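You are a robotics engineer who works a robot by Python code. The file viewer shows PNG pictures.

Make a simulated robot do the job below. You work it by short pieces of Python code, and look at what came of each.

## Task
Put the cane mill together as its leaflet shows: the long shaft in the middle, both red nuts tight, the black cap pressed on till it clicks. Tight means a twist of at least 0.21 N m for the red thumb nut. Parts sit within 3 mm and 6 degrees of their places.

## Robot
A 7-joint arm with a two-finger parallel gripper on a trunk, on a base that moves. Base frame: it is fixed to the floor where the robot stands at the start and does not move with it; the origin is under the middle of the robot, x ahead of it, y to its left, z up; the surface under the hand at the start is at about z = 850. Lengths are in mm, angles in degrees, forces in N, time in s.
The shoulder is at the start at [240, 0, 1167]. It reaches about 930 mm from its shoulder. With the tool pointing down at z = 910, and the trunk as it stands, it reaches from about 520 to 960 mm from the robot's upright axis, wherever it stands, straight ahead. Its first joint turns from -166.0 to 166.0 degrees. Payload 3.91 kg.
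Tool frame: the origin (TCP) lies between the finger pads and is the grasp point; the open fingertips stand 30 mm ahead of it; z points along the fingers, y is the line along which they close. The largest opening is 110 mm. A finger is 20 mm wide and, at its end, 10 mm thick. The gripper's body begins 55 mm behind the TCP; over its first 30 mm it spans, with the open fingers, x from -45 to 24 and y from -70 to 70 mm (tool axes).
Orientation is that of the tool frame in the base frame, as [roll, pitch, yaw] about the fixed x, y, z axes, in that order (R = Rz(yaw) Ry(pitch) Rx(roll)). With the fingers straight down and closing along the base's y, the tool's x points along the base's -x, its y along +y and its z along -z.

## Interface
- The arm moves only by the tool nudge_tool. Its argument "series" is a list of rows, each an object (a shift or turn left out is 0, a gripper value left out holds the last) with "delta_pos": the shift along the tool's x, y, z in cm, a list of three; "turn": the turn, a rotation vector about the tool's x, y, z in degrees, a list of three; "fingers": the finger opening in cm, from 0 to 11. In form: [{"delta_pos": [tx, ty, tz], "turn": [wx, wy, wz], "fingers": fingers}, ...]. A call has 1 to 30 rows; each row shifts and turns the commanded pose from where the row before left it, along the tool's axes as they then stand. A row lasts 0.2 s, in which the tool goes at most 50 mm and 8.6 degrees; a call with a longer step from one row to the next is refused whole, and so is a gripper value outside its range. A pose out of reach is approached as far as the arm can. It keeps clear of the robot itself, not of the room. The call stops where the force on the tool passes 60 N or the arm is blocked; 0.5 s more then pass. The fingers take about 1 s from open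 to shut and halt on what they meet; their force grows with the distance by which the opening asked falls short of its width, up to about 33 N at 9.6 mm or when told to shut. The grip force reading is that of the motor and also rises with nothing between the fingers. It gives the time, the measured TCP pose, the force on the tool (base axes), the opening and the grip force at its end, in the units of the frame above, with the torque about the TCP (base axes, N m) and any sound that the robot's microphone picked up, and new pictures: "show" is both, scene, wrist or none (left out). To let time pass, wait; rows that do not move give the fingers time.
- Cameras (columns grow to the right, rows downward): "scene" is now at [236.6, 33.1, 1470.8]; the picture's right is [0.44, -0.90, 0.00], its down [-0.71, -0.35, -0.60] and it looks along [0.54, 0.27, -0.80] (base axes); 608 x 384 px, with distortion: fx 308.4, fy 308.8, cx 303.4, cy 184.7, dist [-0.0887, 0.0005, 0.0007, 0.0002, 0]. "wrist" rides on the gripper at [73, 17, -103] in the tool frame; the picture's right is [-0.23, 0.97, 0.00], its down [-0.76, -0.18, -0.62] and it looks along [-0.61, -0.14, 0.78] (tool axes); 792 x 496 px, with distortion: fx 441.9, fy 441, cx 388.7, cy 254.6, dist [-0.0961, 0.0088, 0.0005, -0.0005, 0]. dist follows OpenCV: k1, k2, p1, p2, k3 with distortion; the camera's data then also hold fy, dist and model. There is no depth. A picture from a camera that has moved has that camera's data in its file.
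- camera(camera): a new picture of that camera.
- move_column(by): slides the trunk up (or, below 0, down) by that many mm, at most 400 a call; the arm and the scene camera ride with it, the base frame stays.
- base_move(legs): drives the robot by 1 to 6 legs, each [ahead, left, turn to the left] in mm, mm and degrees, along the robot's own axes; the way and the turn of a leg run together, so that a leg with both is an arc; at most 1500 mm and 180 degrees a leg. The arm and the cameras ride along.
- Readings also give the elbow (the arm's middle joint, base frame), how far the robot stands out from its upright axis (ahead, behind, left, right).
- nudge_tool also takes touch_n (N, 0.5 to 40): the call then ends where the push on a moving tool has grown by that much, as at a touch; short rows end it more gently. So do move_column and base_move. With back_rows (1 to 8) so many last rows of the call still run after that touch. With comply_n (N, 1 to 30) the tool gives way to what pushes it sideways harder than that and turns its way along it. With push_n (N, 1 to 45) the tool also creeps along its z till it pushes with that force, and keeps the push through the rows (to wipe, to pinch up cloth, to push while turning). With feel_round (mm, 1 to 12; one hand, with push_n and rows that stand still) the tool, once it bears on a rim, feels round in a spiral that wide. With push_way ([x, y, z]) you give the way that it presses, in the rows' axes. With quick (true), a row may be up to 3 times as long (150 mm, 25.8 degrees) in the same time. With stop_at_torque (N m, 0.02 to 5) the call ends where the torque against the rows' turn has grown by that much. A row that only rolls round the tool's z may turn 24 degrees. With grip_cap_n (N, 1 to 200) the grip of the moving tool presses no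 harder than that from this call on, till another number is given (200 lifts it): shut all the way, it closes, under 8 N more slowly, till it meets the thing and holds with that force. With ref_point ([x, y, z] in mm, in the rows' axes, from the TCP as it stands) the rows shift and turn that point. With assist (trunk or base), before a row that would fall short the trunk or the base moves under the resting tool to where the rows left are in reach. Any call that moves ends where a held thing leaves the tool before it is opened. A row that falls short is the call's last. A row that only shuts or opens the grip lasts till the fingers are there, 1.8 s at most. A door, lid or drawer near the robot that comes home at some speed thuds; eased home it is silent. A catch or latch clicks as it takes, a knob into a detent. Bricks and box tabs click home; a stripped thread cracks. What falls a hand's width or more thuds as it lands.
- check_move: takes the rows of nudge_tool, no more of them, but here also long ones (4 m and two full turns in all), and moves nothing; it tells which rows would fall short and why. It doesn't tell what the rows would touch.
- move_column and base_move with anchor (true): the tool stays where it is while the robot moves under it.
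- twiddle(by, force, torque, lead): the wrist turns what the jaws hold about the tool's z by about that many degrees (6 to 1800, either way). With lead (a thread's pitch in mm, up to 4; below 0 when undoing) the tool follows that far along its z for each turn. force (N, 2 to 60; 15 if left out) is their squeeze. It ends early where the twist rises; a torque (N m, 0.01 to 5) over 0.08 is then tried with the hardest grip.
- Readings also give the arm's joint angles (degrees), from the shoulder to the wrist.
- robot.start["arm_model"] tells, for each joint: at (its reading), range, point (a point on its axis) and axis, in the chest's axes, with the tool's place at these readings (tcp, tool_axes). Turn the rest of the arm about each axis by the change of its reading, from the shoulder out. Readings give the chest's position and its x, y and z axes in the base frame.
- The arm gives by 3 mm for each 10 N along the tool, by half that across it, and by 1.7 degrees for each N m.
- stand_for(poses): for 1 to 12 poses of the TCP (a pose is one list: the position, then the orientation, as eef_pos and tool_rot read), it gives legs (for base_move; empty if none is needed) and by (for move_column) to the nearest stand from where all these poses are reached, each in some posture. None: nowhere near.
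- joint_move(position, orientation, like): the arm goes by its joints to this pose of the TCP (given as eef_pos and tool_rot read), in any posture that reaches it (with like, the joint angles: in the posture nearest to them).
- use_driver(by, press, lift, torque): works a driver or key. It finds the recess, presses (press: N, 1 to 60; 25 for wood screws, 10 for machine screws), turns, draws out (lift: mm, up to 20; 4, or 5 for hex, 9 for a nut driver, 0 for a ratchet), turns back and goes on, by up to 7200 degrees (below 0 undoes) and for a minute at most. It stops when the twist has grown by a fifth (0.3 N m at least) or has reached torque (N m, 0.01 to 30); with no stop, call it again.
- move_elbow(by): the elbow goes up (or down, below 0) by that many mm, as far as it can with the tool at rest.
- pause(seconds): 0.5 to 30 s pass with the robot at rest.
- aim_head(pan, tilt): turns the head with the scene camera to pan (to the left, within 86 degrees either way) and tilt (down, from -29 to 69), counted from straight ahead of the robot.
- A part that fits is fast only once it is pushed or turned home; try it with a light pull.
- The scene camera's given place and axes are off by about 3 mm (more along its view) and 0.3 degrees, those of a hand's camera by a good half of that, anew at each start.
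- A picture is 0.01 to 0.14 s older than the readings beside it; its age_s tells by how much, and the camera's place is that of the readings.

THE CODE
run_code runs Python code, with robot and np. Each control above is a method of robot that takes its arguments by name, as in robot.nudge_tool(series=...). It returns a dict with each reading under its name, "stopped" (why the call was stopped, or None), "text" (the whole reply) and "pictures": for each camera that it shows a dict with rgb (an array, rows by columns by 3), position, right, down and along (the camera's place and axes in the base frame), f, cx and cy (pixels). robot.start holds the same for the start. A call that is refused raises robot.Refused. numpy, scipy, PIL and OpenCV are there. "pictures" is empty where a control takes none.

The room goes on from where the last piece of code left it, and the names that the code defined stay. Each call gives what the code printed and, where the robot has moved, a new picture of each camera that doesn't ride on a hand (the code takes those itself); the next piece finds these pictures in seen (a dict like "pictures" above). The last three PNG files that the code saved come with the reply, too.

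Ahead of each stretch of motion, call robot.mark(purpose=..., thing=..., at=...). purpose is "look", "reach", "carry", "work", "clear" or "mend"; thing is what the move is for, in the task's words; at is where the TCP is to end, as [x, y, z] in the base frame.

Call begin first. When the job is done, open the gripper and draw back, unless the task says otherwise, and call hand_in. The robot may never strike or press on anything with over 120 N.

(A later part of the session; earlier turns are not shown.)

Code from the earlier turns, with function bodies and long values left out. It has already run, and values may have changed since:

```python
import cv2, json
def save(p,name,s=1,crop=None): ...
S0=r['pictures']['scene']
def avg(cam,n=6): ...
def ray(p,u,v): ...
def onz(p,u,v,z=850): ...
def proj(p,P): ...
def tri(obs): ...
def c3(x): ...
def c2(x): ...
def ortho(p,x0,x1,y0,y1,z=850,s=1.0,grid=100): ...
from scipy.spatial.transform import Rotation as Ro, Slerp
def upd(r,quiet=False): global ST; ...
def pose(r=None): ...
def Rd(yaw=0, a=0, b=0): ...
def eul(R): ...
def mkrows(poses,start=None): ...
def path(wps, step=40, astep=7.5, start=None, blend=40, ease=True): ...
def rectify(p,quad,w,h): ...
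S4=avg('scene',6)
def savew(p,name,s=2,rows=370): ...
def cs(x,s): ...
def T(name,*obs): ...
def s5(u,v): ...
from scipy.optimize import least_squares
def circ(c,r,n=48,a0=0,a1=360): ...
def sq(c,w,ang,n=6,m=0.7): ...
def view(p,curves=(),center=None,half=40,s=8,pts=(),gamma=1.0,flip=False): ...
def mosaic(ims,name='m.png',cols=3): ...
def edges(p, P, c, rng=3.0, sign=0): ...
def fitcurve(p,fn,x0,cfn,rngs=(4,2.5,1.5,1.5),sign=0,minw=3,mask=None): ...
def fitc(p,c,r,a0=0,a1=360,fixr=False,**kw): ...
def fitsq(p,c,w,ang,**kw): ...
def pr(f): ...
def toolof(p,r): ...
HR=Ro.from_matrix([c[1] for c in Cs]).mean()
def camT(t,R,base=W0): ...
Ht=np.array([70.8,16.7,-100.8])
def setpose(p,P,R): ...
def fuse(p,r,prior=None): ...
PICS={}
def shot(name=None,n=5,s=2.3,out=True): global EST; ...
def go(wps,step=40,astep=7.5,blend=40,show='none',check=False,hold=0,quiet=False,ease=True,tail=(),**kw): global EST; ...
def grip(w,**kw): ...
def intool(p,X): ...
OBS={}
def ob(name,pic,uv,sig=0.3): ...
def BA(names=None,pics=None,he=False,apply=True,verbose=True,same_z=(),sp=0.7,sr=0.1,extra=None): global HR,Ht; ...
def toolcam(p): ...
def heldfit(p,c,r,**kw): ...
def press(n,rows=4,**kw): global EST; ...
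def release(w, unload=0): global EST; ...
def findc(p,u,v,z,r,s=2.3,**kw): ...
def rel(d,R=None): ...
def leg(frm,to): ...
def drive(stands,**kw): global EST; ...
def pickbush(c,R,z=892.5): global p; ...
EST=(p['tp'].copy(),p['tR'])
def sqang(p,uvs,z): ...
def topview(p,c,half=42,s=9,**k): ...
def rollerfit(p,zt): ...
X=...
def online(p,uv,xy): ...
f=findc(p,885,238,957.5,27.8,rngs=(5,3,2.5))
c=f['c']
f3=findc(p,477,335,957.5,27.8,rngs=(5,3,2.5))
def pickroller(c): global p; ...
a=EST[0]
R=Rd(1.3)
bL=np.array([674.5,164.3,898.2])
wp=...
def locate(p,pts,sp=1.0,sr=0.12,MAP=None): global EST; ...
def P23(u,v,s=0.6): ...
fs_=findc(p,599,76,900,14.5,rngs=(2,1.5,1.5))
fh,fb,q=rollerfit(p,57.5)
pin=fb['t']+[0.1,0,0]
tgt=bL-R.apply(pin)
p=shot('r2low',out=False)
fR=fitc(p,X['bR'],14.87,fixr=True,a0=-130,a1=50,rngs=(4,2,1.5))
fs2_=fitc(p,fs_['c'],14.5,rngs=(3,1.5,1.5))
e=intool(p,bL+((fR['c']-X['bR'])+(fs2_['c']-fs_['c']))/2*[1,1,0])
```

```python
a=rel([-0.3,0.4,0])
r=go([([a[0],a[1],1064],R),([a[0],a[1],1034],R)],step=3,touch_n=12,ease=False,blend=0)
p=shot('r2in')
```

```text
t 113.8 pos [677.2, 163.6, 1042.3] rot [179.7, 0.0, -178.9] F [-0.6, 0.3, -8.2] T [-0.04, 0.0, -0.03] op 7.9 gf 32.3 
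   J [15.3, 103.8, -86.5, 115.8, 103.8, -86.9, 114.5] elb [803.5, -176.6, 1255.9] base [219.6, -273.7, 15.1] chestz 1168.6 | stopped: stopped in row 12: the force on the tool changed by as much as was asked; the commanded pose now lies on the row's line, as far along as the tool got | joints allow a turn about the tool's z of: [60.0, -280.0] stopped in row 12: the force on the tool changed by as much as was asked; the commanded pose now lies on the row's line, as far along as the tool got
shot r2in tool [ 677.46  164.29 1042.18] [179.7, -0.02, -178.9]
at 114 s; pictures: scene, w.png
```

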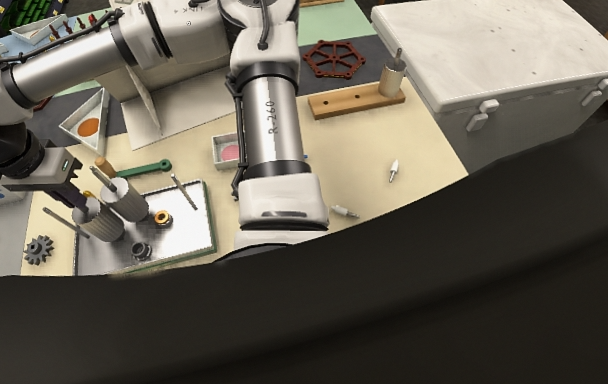

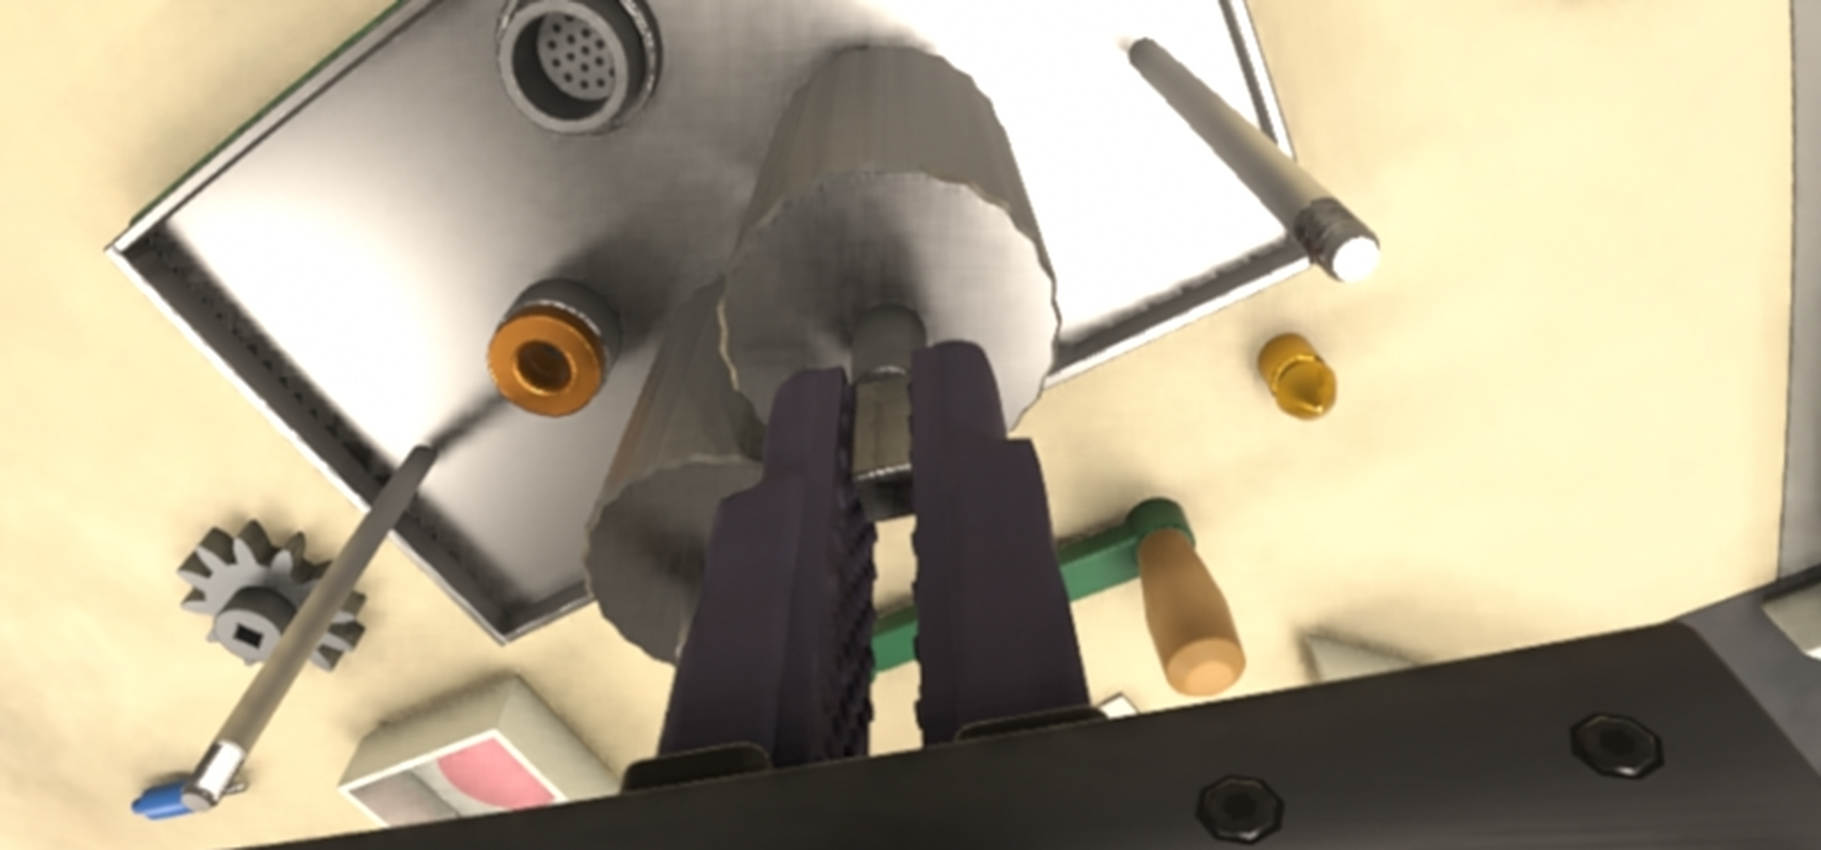

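```python
robot.mark(purpose='clear',thing='second roller',at=[677,164,1120])
r=release(26)
robot.mark(purpose='reach',thing='third roller',at=[1098,-464,1014])
c=f3['c']
wp=[([677,164,1122],None),([900,-180,1122],Rd(12)),([c[0]-4,c[1]+3,1078],Rd(15.8)),([c[0],c[1],1058],Rd(15.8))]
go(wp+[([c[0],c[1],1014],None)],check=True)
r=go(wp,step=45,blend=30,hold=1)
p=shot('r3over')
f=fitc(p,c,27.8,rngs=(6,3,2.5)); pr(f); print(intool(p,f['c']))
```

```text
t 114.7 pos [679.0, 164.5, 1042.4] rot [179.7, 0.0, -178.9] F [0.1, 0.9, -0.1] T [-0.03, 0.04, 0.01] op 26.0 gf 0.1 
   J [15.2, 103.8, -86.4, 115.6, 103.9, -87.0, 114.4] elb [800.8, -176.3, 1256.2] base [219.6, -273.7, 15.1] chestz 1168.8 | stopped: None | mean force: [-0.04, -0.3, -3.38] joints allow a turn about the tool's z of: [60.0, -280.0]
every row is in reach
t 119.4 pos [1102.9, -462.5, 1058.2] rot [180.0, -0.3, -164.1] F [0.1, -0.3, 0.7] T [-0.01, 0.0, -0.03] op 26.0 gf 0.2 
   J [55.8, 97.3, -87.9, 38.5, 93.0, -97.2, -17.9] elb [747.1, -416.8, 1214.9] base [219.6, -273.7, 15.1] chestz 1168.6 | stopped: None | joints allow a turn about the tool's z of: [190.0, -150.0]
shot r3over tool [1102.06 -462.96 1058.16] [179.93, -0.27, -164.1]
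{'c': [1098.11, -460.65, 957.5], 'r': 27.87, 'res': 0.78, 'n': 43, 'uv': [393.51, 99.56]}
[  2.67824939   3.17779745 100.67735419]
at 119 s; pictures: scene, w.png
```

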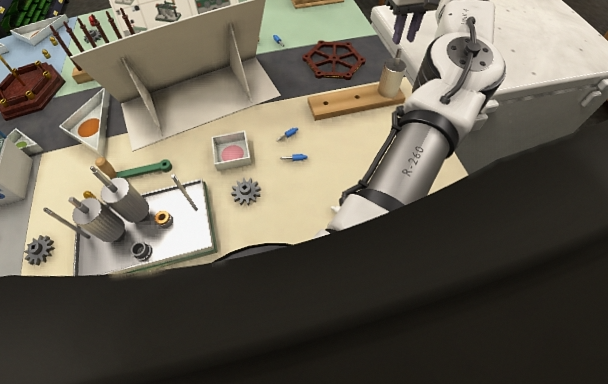

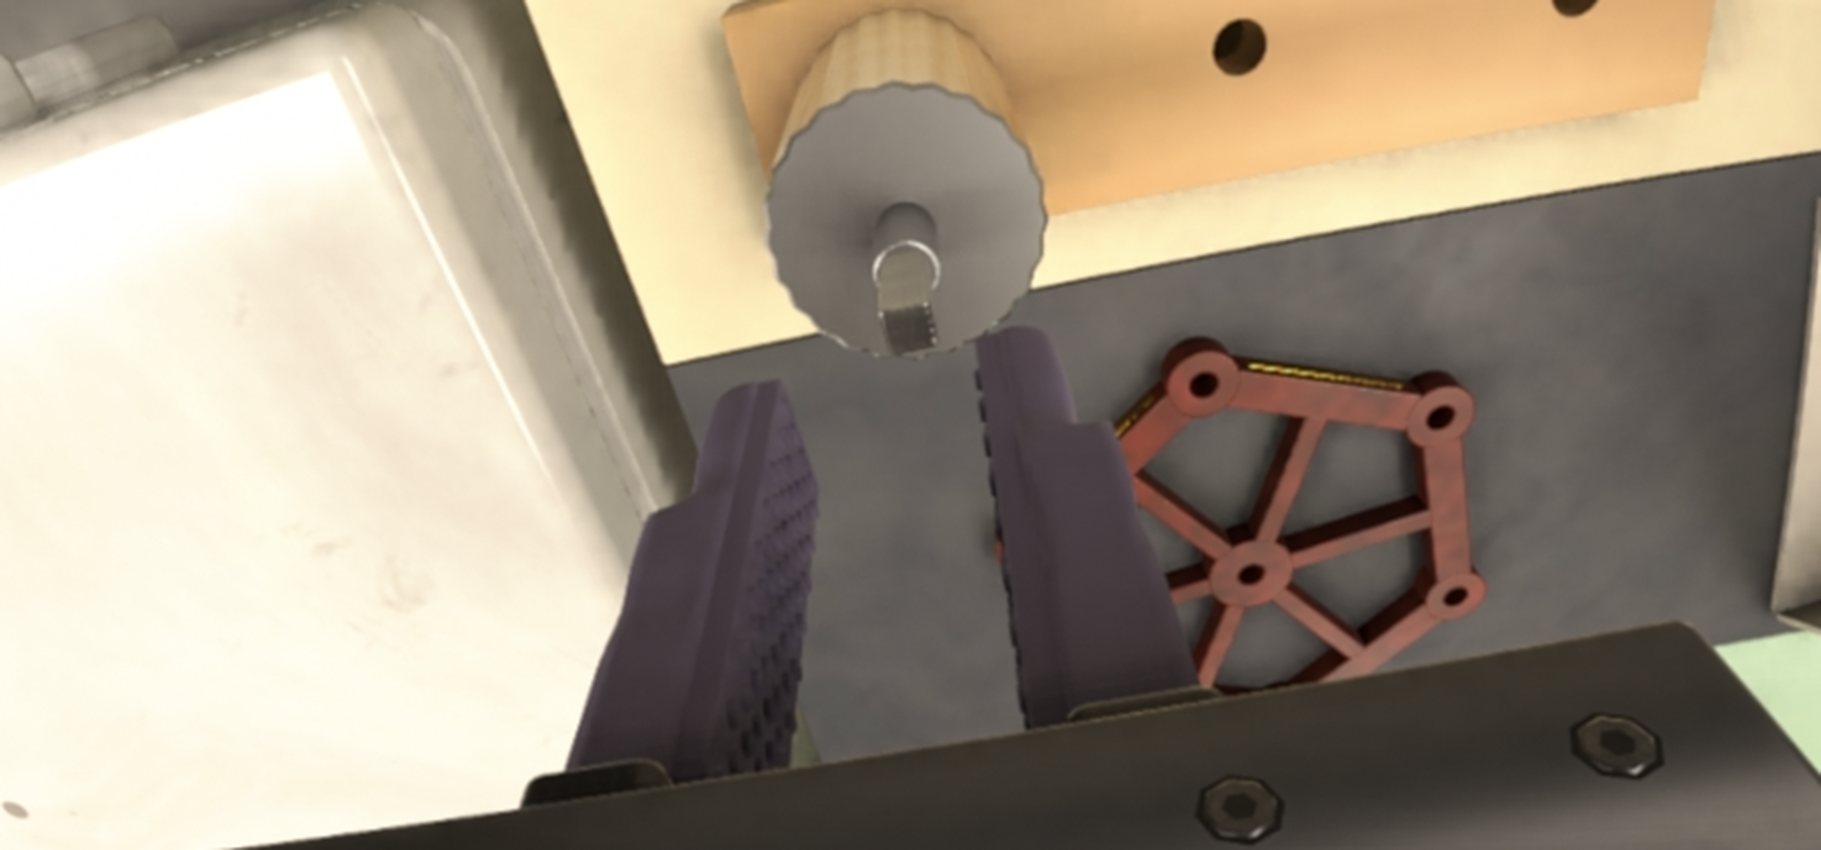

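```python
t=pickroller(f['c'])
robot.mark(purpose='carry',thing='third roller',at=[704,64,1042])
a=EST[0]; R=Rd(31.3); bR=np.array([704.35,64.1,898.2])
wp=[([a[0],a[1],1060],None),([1010,-350,1150],Rd(20)),([780,-70,1198],Rd(28)),([700,48,1195],R),([697,55,1150],R),([698,56,1074],R)]
go(wp,check=True)
r=go(wp,step=34,blend=35,hold=2)
p=shot('r3sock')
```

```text
t 120.6 pos [1096.3, -461.2, 1014.7] rot [-179.9, 0.3, -163.9] F [-0.2, 0.5, -1.2] T [0.02, 0.01, 0.02] op 26.0 gf 0.0 
   J [59.2, 93.5, -87.7, 45.5, 90.9, -93.7, -14.5] elb [735.2, -435.0, 1191.7] base [219.6, -273.7, 15.1] chestz 1168.6 | stopped: None | joints allow a turn about the tool's z of: [180.0, -150.0]
shot rpre tool [1096.   -460.85 1014.83] [-179.89, 0.3, -163.98]
{'c': [1097.54, -461.01, 957.5], 'r': 28.41, 'res': 0.69, 'n': 28, 'uv': [387.54, 148.97]}
[-1.13275107 -0.46187142 57.34153067]
t 121.4 pos [1096.5, -461.4, 1014.6] rot [180.0, 0.3, -164.0] F [0.6, -0.4, 0.6] T [0.03, 0.02, -0.04] op 7.7 gf 33.0 
   J [59.2, 93.5, -87.7, 45.5, 91.0, -93.7, -14.5] elb [735.2, -435.0, 1191.7] base [219.6, -273.7, 15.1] chestz 1168.6 | stopped: None | mean force: [0.27, 0.1, 0.2] joints allow a turn about the tool's z of: [180.0, -150.0]
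every row is in reach
t 127.2 pos [698.9, 56.9, 1074.7] rot [180.0, 0.0, -148.7] F [0.6, -0.3, -8.8] T [-0.02, -0.01, -0.01] op 7.7 gf 33.1 
   J [34.9, 107.5, -79.2, 127.9, 110.3, -87.5, 77.9] elb [783.8, -292.3, 1281.8] base [219.6, -273.7, 15.1] chestz 1166.3 | stopped: None | mean force: [0.06, -0.24, -9.02] joints allow a turn about the tool's z of: [100.0, -250.0]
shot r3sock tool [ 698.51   56.94 1074.36] [-179.98, -0.05, -148.68]
at 127 s; pictures: scene, m.png, w.png
```

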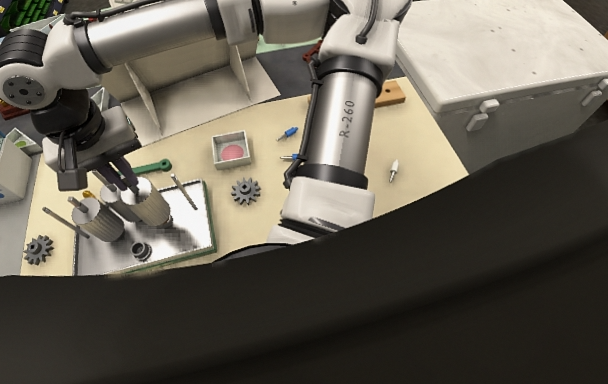

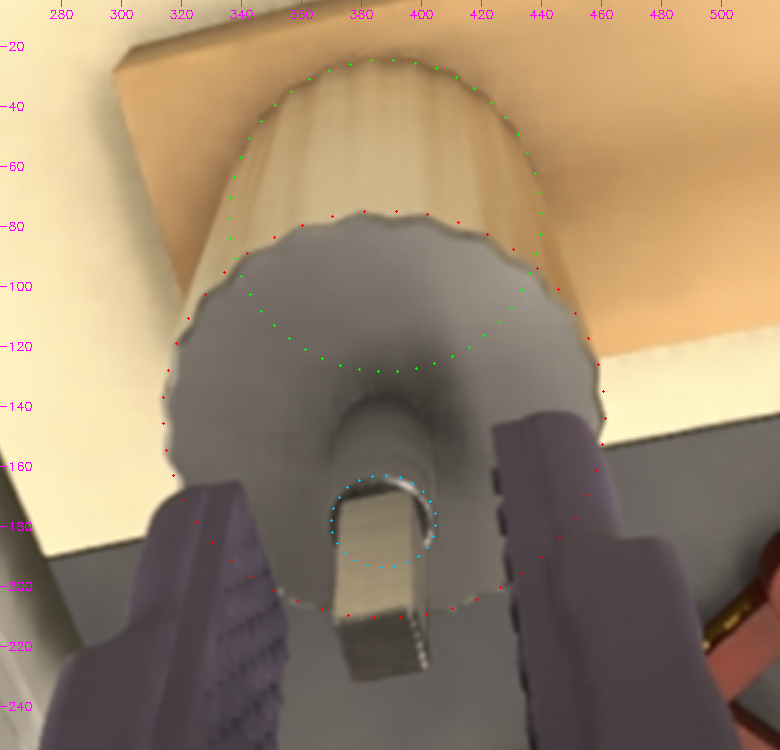

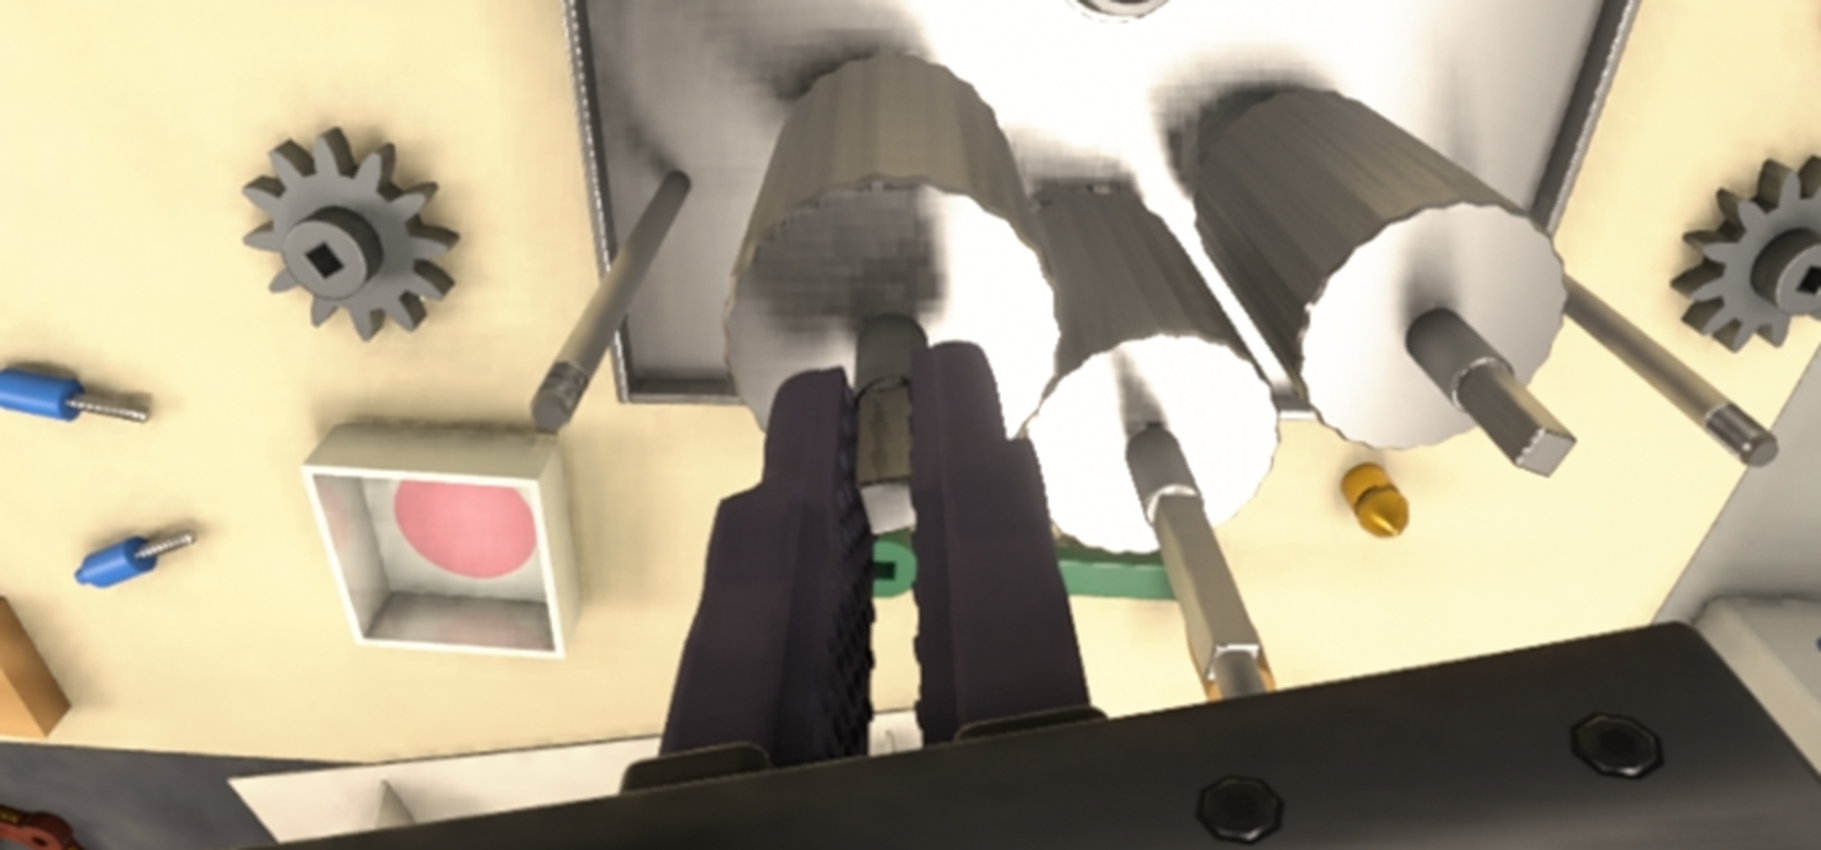

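```python
g=fitc(p,X['gearR'],13,rngs=(4,2,1.5)); pr(g)
locate(p,dict(gearR=(*g['uv'],0.4),rodL=P23(1761,450),rodR=P23(549,412),crank=P23(885,571)))
fh,fb,q=rollerfit(p,57.3)
pin=fb['t']+[0.1,0,0]; tgt=bR-R.apply(pin); print(tgt)
pA=p
r=go([([tgt[0],tgt[1],1068],R)],step=8,hold=1)
p=shot('r3low',out=False)
def track(pa,pb,Xw,h=7,s=6):
    # follow the patch round world point Xw (taken as horizontal) from picture pa to pb; gives its pixel in pb
    sc=4; A=ortho(pa,Xw[0]-h,Xw[0]+h,Xw[1]-h,Xw[1]+h,z=Xw[2],s=sc,grid=0); B=ortho(pb,Xw[0]-h-s,Xw[0]+h+s,Xw[1]-h-s,Xw[1]+h+s,z=Xw[2],s=sc,grid=0)
    m=cv2.matchTemplate(B,A,cv2.TM_CCOEFF_NORMED); i,j=np.unravel_index(m.argmax(),m.shape); sub=lambda a,b,c:0.5*(a-c)/(a-2*b+c)
    di=sub(m[i-1,j],m[i,j],m[i+1,j]) if 0<i<m.shape[0]-1 else 0; dj=sub(m[i,j-1],m[i,j],m[i,j+1]) if 0<j<m.shape[1]-1 else 0
    d=np.array([-((i+di)/sc-s),-((j+dj)/sc-s),0]); return proj(pb,np.array(Xw)+d),float(m.max()),d
pts={}
for n,h in (('gearR',12),('rodR',5),('rodL',5)):
    uv,sc,d=track(pA,p,X[n],h); print(n,sc,d.round(2)); pts[n]=(*uv,0.4)
locate(p,pts)
e=intool(p,bR); print(e,pin)
```

```text
{'c': [787.57, -98.77, 876.83], 'r': 12.53, 'res': 0.23, 'n': 42, 'uv': [141.12, 112.71]}
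locate [-0.62  1.42  0.25  0.08  0.06 -0.13] {'gearR': [0.0, 0.2], 'rodL': [0.3, 0.6], 'rodR': [0.2, -0.6], 'crank': [-0.6, -0.7]}
{'c': [1.95, -0.56, -57.3], 'r': 28.04, 'res': 1.4, 'n': 25, 'uv': [387.78, 150.97], 't': [-1.95, -0.56, 57.3]}
{'c': [-0.5, -0.48, -144.8], 'r': 27.9, 'res': 0.45, 'n': 44, 'uv': [387.11, 77.66], 't': [0.5, -0.48, 144.8]}
[ 704.61290867   64.81816717 1043.        ]
t 128.2 pos [706.2, 63.7, 1068.4] rot [180.0, 0.0, -148.6] F [0.2, 0.6, -7.9] T [-0.01, 0.02, -0.02] op 7.7 gf 33.3 
   J [33.9, 106.9, -80.6, 126.5, 109.0, -87.3, 77.1] elb [788.7, -287.4, 1276.0] base [219.6, -273.7, 15.1] chestz 1166.3 | stopped: None | joints allow a turn about the tool's z of: [100.0, -250.0]
shot r3low tool [ 705.68   63.54 1068.24] [179.96, -0.02, -148.62]
gearR 0.9950217008590698 [ 1.18 -1.3   0.  ]
rodR 0.9126254320144653 [-1.72 -0.25  0.  ]
rodL 0.9335015416145325 [ 0.15 -0.97  0.  ]
locate [0.82 0.13 0.38 0.08 0.38 0.21] {'gearR': [0.6, -1.3], 'rodR': [-0.3, 2.1], 'rodL': [0.0, -0.4]}
[  0.6866384    0.58538985 170.42877734] [  0.59774621  -0.4770582  144.8       ]
at 128 s; pictures: scene
```

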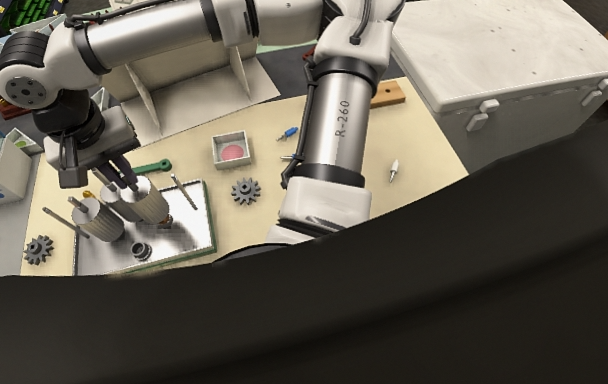

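```python
EST=(EST[0],Rd(31.35))
a=EST[0]+[-0.5,0.4,0]
r=go([([a[0],a[1],1064],R),([a[0],a[1],1034],R)],step=3,touch_n=12,ease=False,blend=0)
p=shot('r3in')
```

```text
t 131.2 pos [705.1, 64.1, 1041.4] rot [180.0, 0.1, -148.6] F [-0.1, 0.6, -7.6] T [-0.04, -0.03, -0.02] op 7.7 gf 33.3 
   J [33.5, 105.1, -84.1, 127.8, 105.4, -85.3, 78.1] elb [791.6, -287.5, 1267.8] base [219.6, -273.7, 15.1] chestz 1169.7 | stopped: stopped in row 12: the force on the tool changed by as much as was asked; the commanded pose now lies on the row's line, as far along as the tool got | joints allow a turn about the tool's z of: [100.0, -250.0] stopped in row 12: the force on the tool changed by as much as was asked; the commanded pose now lies on the row's line, as far along as the tool got
shot r3in tool [ 704.79   64.02 1041.68] [179.95, 0.02, -148.57]
at 131 s; pictures: scene, w.png
```

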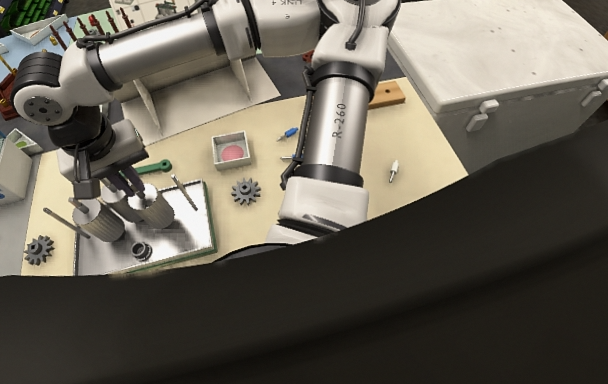

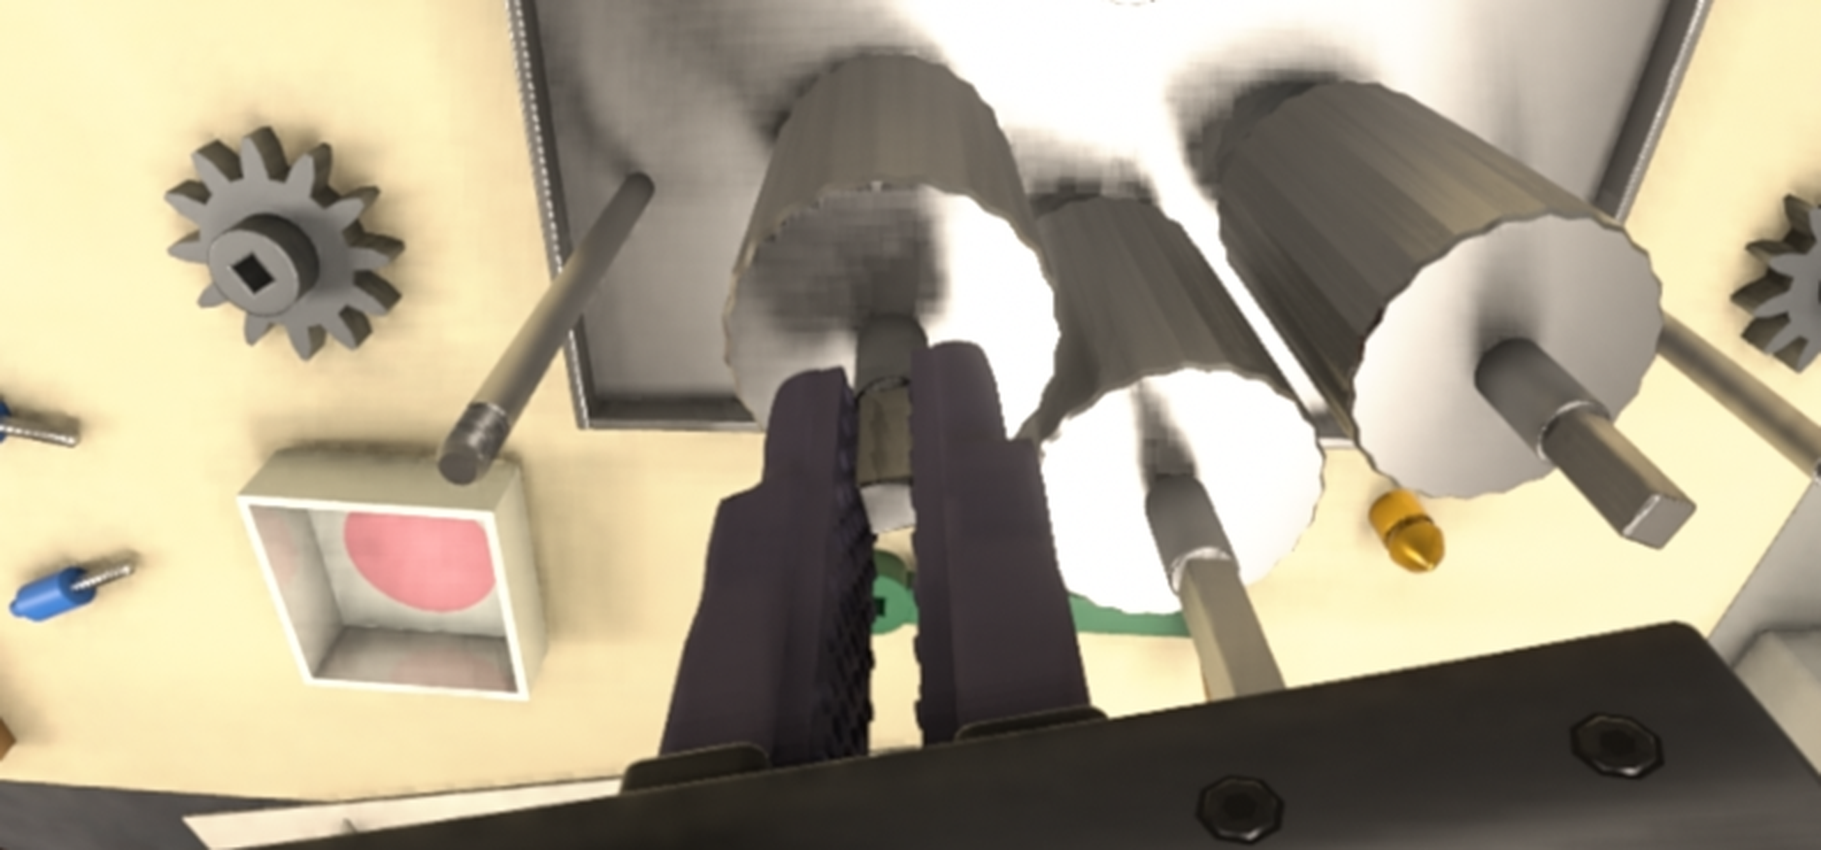

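```python
robot.mark(purpose='clear',thing='third roller',at=[705,64,1125])
r=release(26)
r=go([([705,64,1128],None,44)],step=40)
robot.mark(purpose='reach',thing='black post',at=[515,640,960])
robot.aim_head(pan=25,tilt=48)
r=drive([(30,350,15)])
S10=avg('scene',6); save(S10,'s.png',3)
```

```text
t 131.9 pos [704.5, 63.3, 1043.9] rot [180.0, 0.1, -148.6] F [-0.4, -1.1, -0.1] T [-0.01, -0.04, 0.0] op 25.7 gf 0.0 
   J [33.6, 105.2, -83.9, 127.9, 105.6, -85.4, 78.2] elb [791.7, -286.3, 1267.8] base [219.6, -273.7, 15.1] chestz 1170.0 | stopped: None | mean force: [-0.21, 0.13, -3.96] joints allow a turn about the tool's z of: [100.0, -250.0]
t 133.1 pos [705.3, 63.5, 1128.9] rot [180.0, 0.1, -148.7] F [0.0, 0.0, -0.1] T [0.0, -0.01, 0.01] op 43.9 gf 0.1 
   J [34.5, 110.2, -73.1, 122.8, 115.9, -92.4, 75.6] elb [776.2, -288.2, 1303.7] base [219.6, -273.7, 15.1] chestz 1169.8 | stopped: None | joints allow a turn about the tool's z of: [100.0, -250.0]
legs [[-21.0, 652.0, -0.0]]
t 139.9 pos [519.5, 686.7, 1129.6] rot [-180.0, 0.1, -149.0] F [0.3, 0.9, -0.2] T [-0.04, 0.0, 0.01] op 43.9 gf 0.0 
   J [34.5, 110.2, -73.1, 122.9, 115.9, -92.4, 75.6] elb [592.8, 331.9, 1302.6] base [37.3, 355.1, 14.7] chestz 1169.3 | stopped: None | 
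stands out [623.0, 340.0, 340.0, 340.0]
at 140 s; pictures: scene, s.png
```

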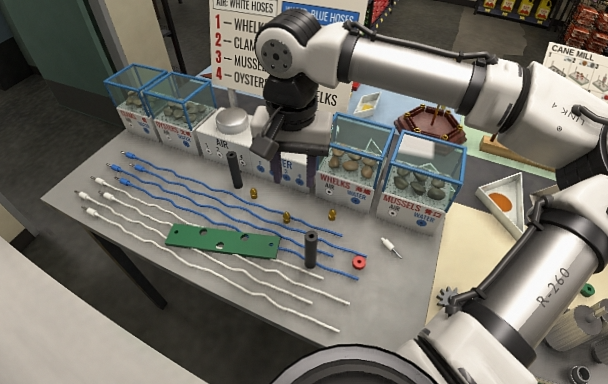

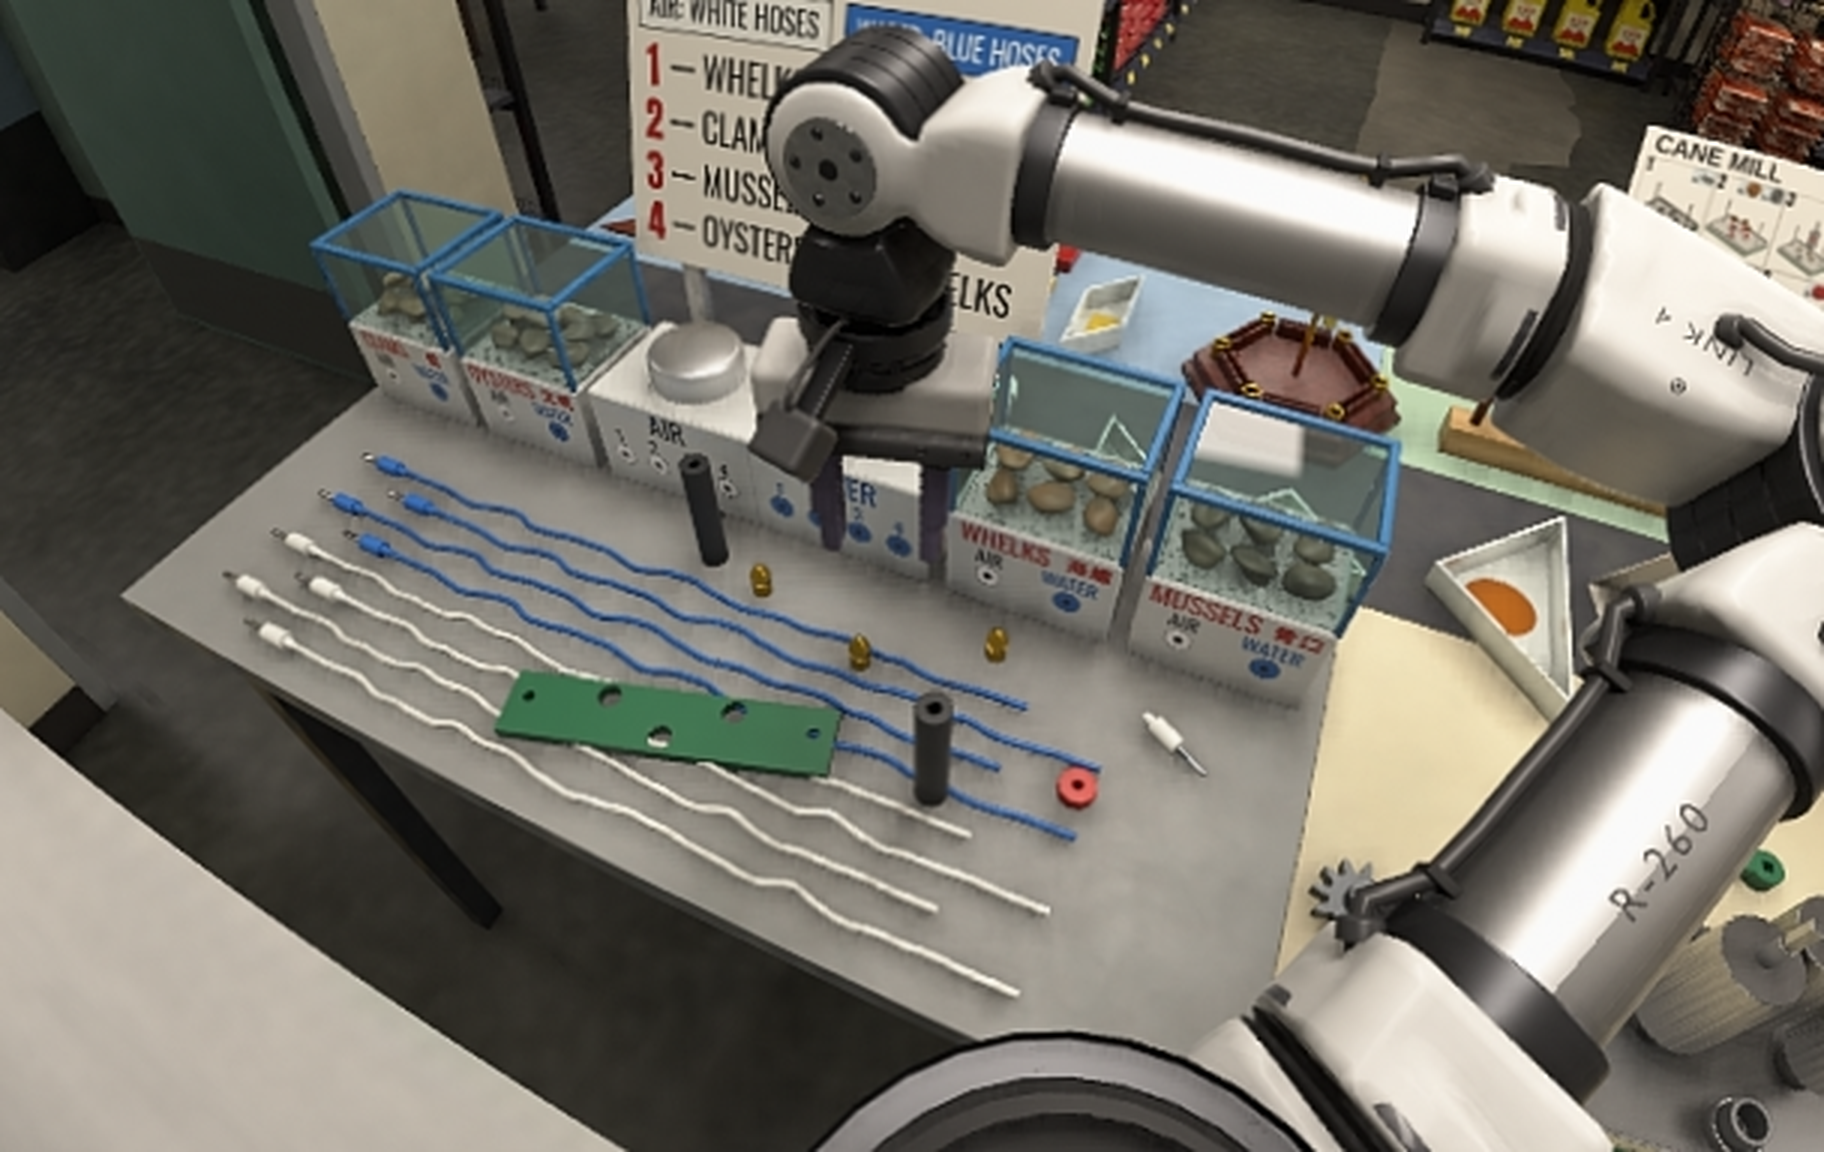

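```python
p=shot('left1')
pA=T('post1',(S10,934,708,3),(S4,722,621,3),(S0,394,411,3))
pB=T('post2',(S10,694,464,3),(S4,622,469,3))
T('signBL',(S10,638,247,3),(S4,626,335,3)); T('signBR',(S10,1042,340,3),(S4,888,397,3))
T('tankFR',(S10,1386,548,3),(S4,1068,528,3)); T('tankFL',(S10,1178,482,3),(S4,928,484,3)); T('tank2FL',(S10,1146,478,3),(S4,912,483,3))
T('cap',(S10,695,345,3),(S4,648,398,3))
T('plateH1',(S10,813,733,3),(S4,663,663,3),(S0,346,479,3)); T('plateH5',(S10,529,695,3),(S0,116,500,3))
T('nut2',(S10,1078,785,3),(S4,845,714,3))
```

```text
shot left1 tool [ 519.7   686.54 1129.99] [-179.91, 0.09, -149.03]
post1 [527.  650.6 959.5] [[0.4, -0.6], [0.4, 0.3], [-0.9, 0.4]]
post2 [582.1 950.2 964.1] [[0.3, -0.4], [-0.3, 0.3]]
signBL [ 720.4 1182.4 1017.7] [[-0.3, 0.6], [0.3, -0.4]]
signBR [ 833.5  780.5 1029.4] [[0.6, -1.1], [-0.5, 0.8]]
tankFR [ 767.4  464.6 1044.5] [[0.5, -0.8], [-0.4, 0.6]]
tankFL [ 731.7  602.  1042.9] [[-0.1, 0.3], [0.1, -0.2]]
tank2FL [ 732.3  625.3 1032.6] [[-0.0, 0.1], [0.0, -0.0]]
cap [ 675.8 1052.2  985. ] [[-0.0, 0.0], [0.0, 0.0]]
plateH1 [501.2 748.  856.9] [[0.3, -0.3], [-0.3, 0.3], [-0.0, -0.1]]
plateH5 [377.9 952.3 852.7] [[0.2, -0.2], [-0.2, 0.2]]
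nut2 [590.8 563.3 864.6] [[0.3, -0.4], [-0.3, 0.3]]
at 140 s; pictures: w.png
```

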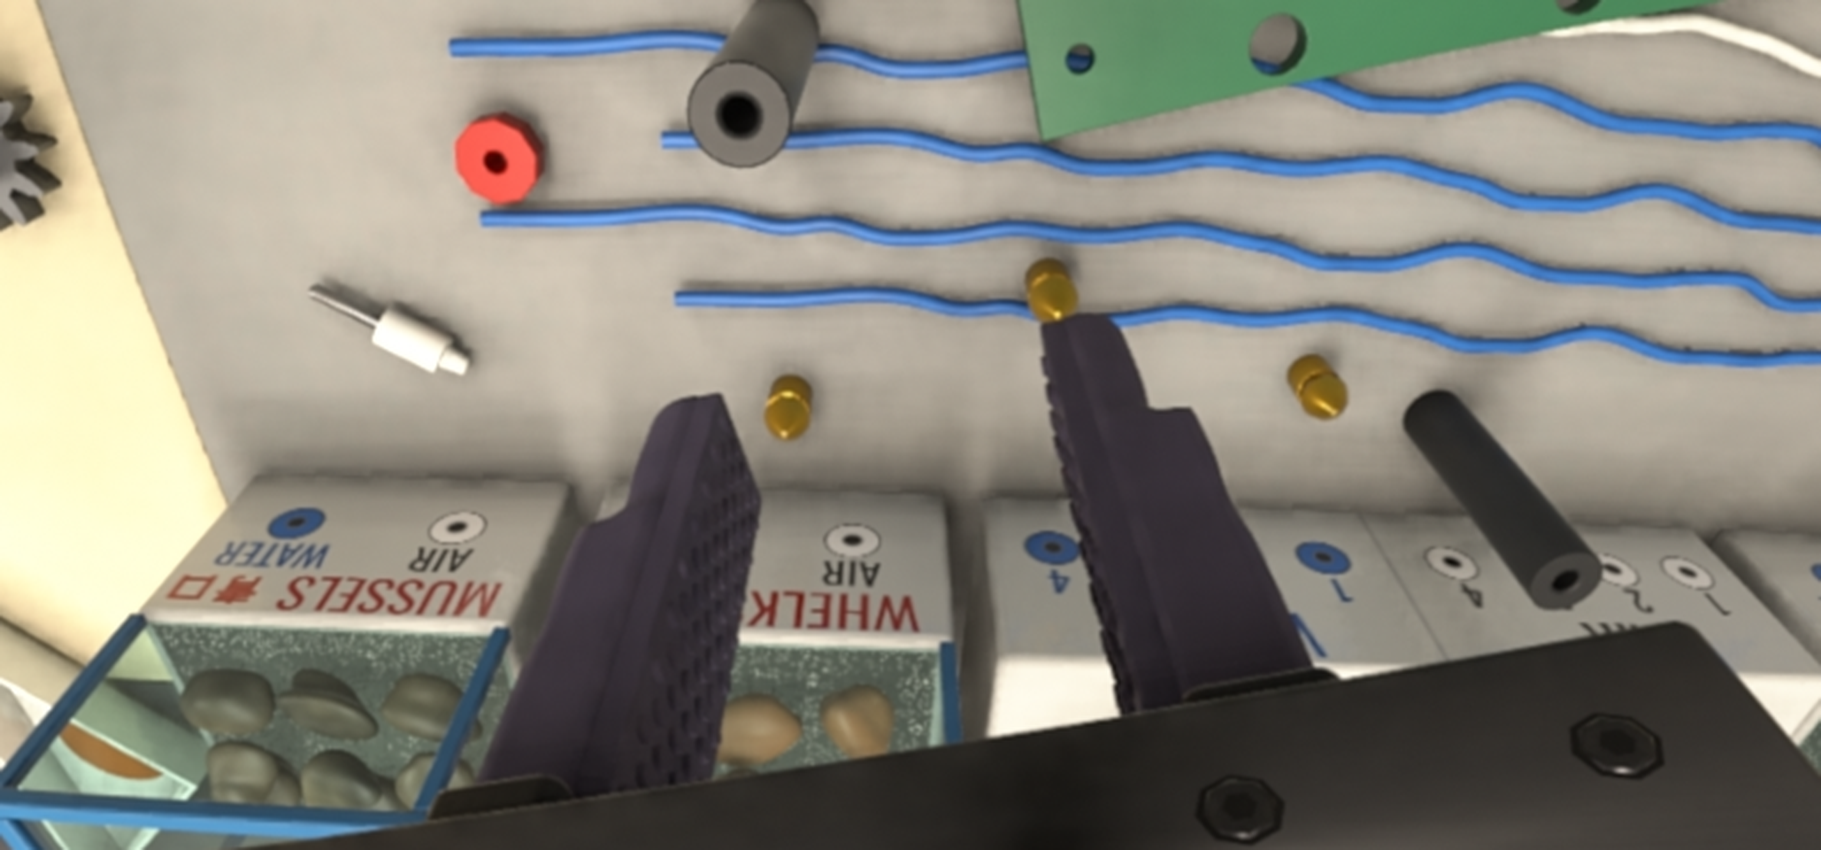

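```python
f=findc(p,740,114,964,13); c=f['c']; ob('post1','left1',f['uv'])
ob('nut2','left1',(cs(495,2.3),cs(161,2.3))); print('nut2',onz(p,cs(495,2.3),cs(161,2.3),866))
f2=findc(p,1564,580,964,13); cB=f2['c']
print('plate hole',onz(p,cs(1079,2.3),cs(58,2.3),860))
R=Rd(45)
r=go([([c[0],c[1],1025],R,46)],step=35,hold=1)
p=shot('p1over',out=False); f=fitc(p,c,13,rngs=(8,5,3,1.5)); pr(f); ob('post1','p1over',f['uv']); print(tri([(PICS[k],*OBS['post1'][k][0]) for k in OBS['post1']]))
c=f['c']; assert f['n']>35 and f['res']<0.5
r=go([([c[0],c[1],1005],R,46),([c[0],c[1],960],R,46)],step=25,blend=5)
p=shot('p1pre',out=False); f=fitc(p,c,13,rngs=(8,5,3,1.5)); pr(f); t=intool(p,f['c']); print(t)
mosaic([view(p,[circ(f['c'],f['r']),circ([*f['c'][:2],850],f['r'])],center=(390,170),half=(150,150),s=3,gamma=0.7)])
```

```text
{'c': [522.45, 646.4, 964.0], 'r': 12.85, 'res': 0.14, 'n': 47, 'uv': [320.5, 50.44]}
nut2 [588.34392723 560.49876007 866.        ]
{'c': [579.43, 953.21, 964.0], 'r': 12.99, 'res': 0.12, 'n': 45, 'uv': [680.73, 252.76]}
plate hole [496.31812231 744.30214072 860.        ]
t 141.3 pos [521.6, 645.5, 1026.7] rot [-180.0, 0.1, -135.1] F [0.0, 0.0, -0.5] T [-0.01, 0.02, -0.01] op 45.9 gf 0.1 
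   J [40.7, 101.0, -83.5, 133.4, 102.4, -87.0, 62.8] elb [598.7, 293.4, 1242.7] base [37.3, 354.8, 14.7] chestz 1169.7 | stopped: None | joints allow a turn about the tool's z of: [110.0, -230.0]
shot p1over tool [ 521.72  645.52 1026.15] [179.97, 0.08, -135.09]
{'c': [522.95, 647.87, 964.0], 'r': 12.9, 'res': 0.23, 'n': 43, 'uv': [391.34, 146.08]}
(array([521.18886523, 646.72172865, 968.59560874]), [array([ 0., -0.]), array([-0.,  0.])])
t 142.5 pos [523.7, 647.8, 960.3] rot [179.9, 0.1, -135.1] F [-0.4, -0.3, -0.1] T [-0.03, -0.03, 0.03] op 45.9 gf 0.2 
   J [39.1, 97.0, -93.8, 134.0, 92.3, -82.3, 64.2] elb [607.5, 297.9, 1211.9] base [37.3, 354.8, 14.7] chestz 1170.5 | stopped: None | joints allow a turn about the tool's z of: [110.0, -230.0]
shot p1pre tool [523.41 647.63 960.38] [179.92, 0.04, -135.11]
{'c': [524.73, 648.15, 964.0], 'r': 13.01, 'res': 0.26, 'n': 45, 'uv': [386.97, 244.82]}
[-1.30138173 -0.55387258 -3.61738256]
at 143 s; pictures: scene, m.png
```

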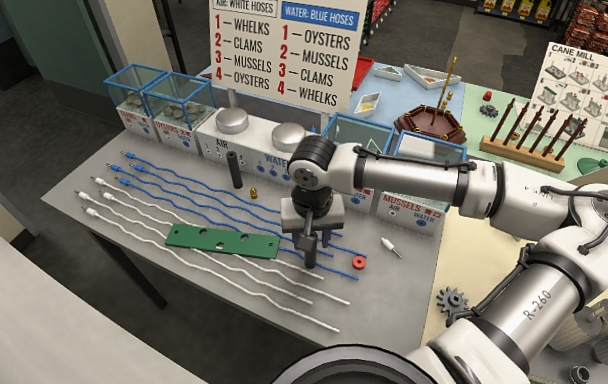

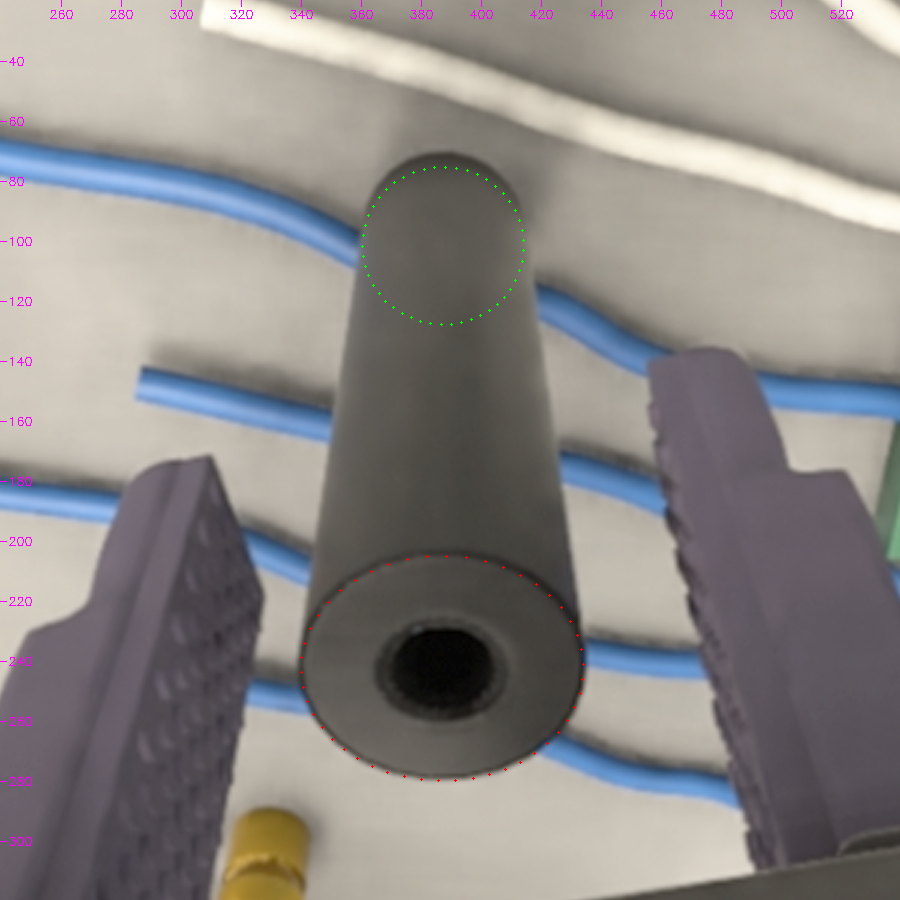

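```python
r=grip(0); assert 20<r['opening']<28
robot.mark(purpose='carry',thing='black post',at=[666,231,986])
a=EST[0]; R=Rd(60); ov=X['rodL']+R.apply([-22,0,0])
wp=[([a[0],a[1],1020],None),([590,430,1140],Rd(55)),([ov[0]-5,ov[1]+15,1142],R),([ov[0],ov[1],1136],R)]
go(wp,check=True)
r=go(wp,step=40,blend=40,hold=1)
p=shot('p1rod')
```

```text
t 143.7 pos [523.7, 647.7, 960.5] rot [-180.0, 0.1, -135.1] F [-0.1, -0.1, -0.2] T [-0.01, -0.02, -0.02] op 23.8 gf 32.3 
   J [39.1, 97.0, -93.8, 134.0, 92.3, -82.4, 64.2] elb [607.5, 297.9, 1211.9] base [37.3, 354.8, 14.7] chestz 1170.5 | stopped: None | mean force: [0.05, -0.25, 0.29] joints allow a turn about the tool's z of: [110.0, -230.0]
every row is in reach
t 147.0 pos [676.4, 249.9, 1134.9] rot [179.9, 0.0, -120.0] F [-0.3, -0.2, -0.6] T [-0.01, -0.03, 0.02] op 23.8 gf 33.3 
   J [93.2, 102.9, -73.2, 109.1, 108.1, -101.1, -25.8] elb [367.8, 81.0, 1259.3] base [37.3, 354.8, 14.7] chestz 1170.1 | stopped: None | joints allow a turn about the tool's z of: [80.0, -150.0]
shot p1rod tool [ 676.96  249.67 1135.3 ] [179.92, -0.07, -120.02]
at 147 s; pictures: scene, w.png
```

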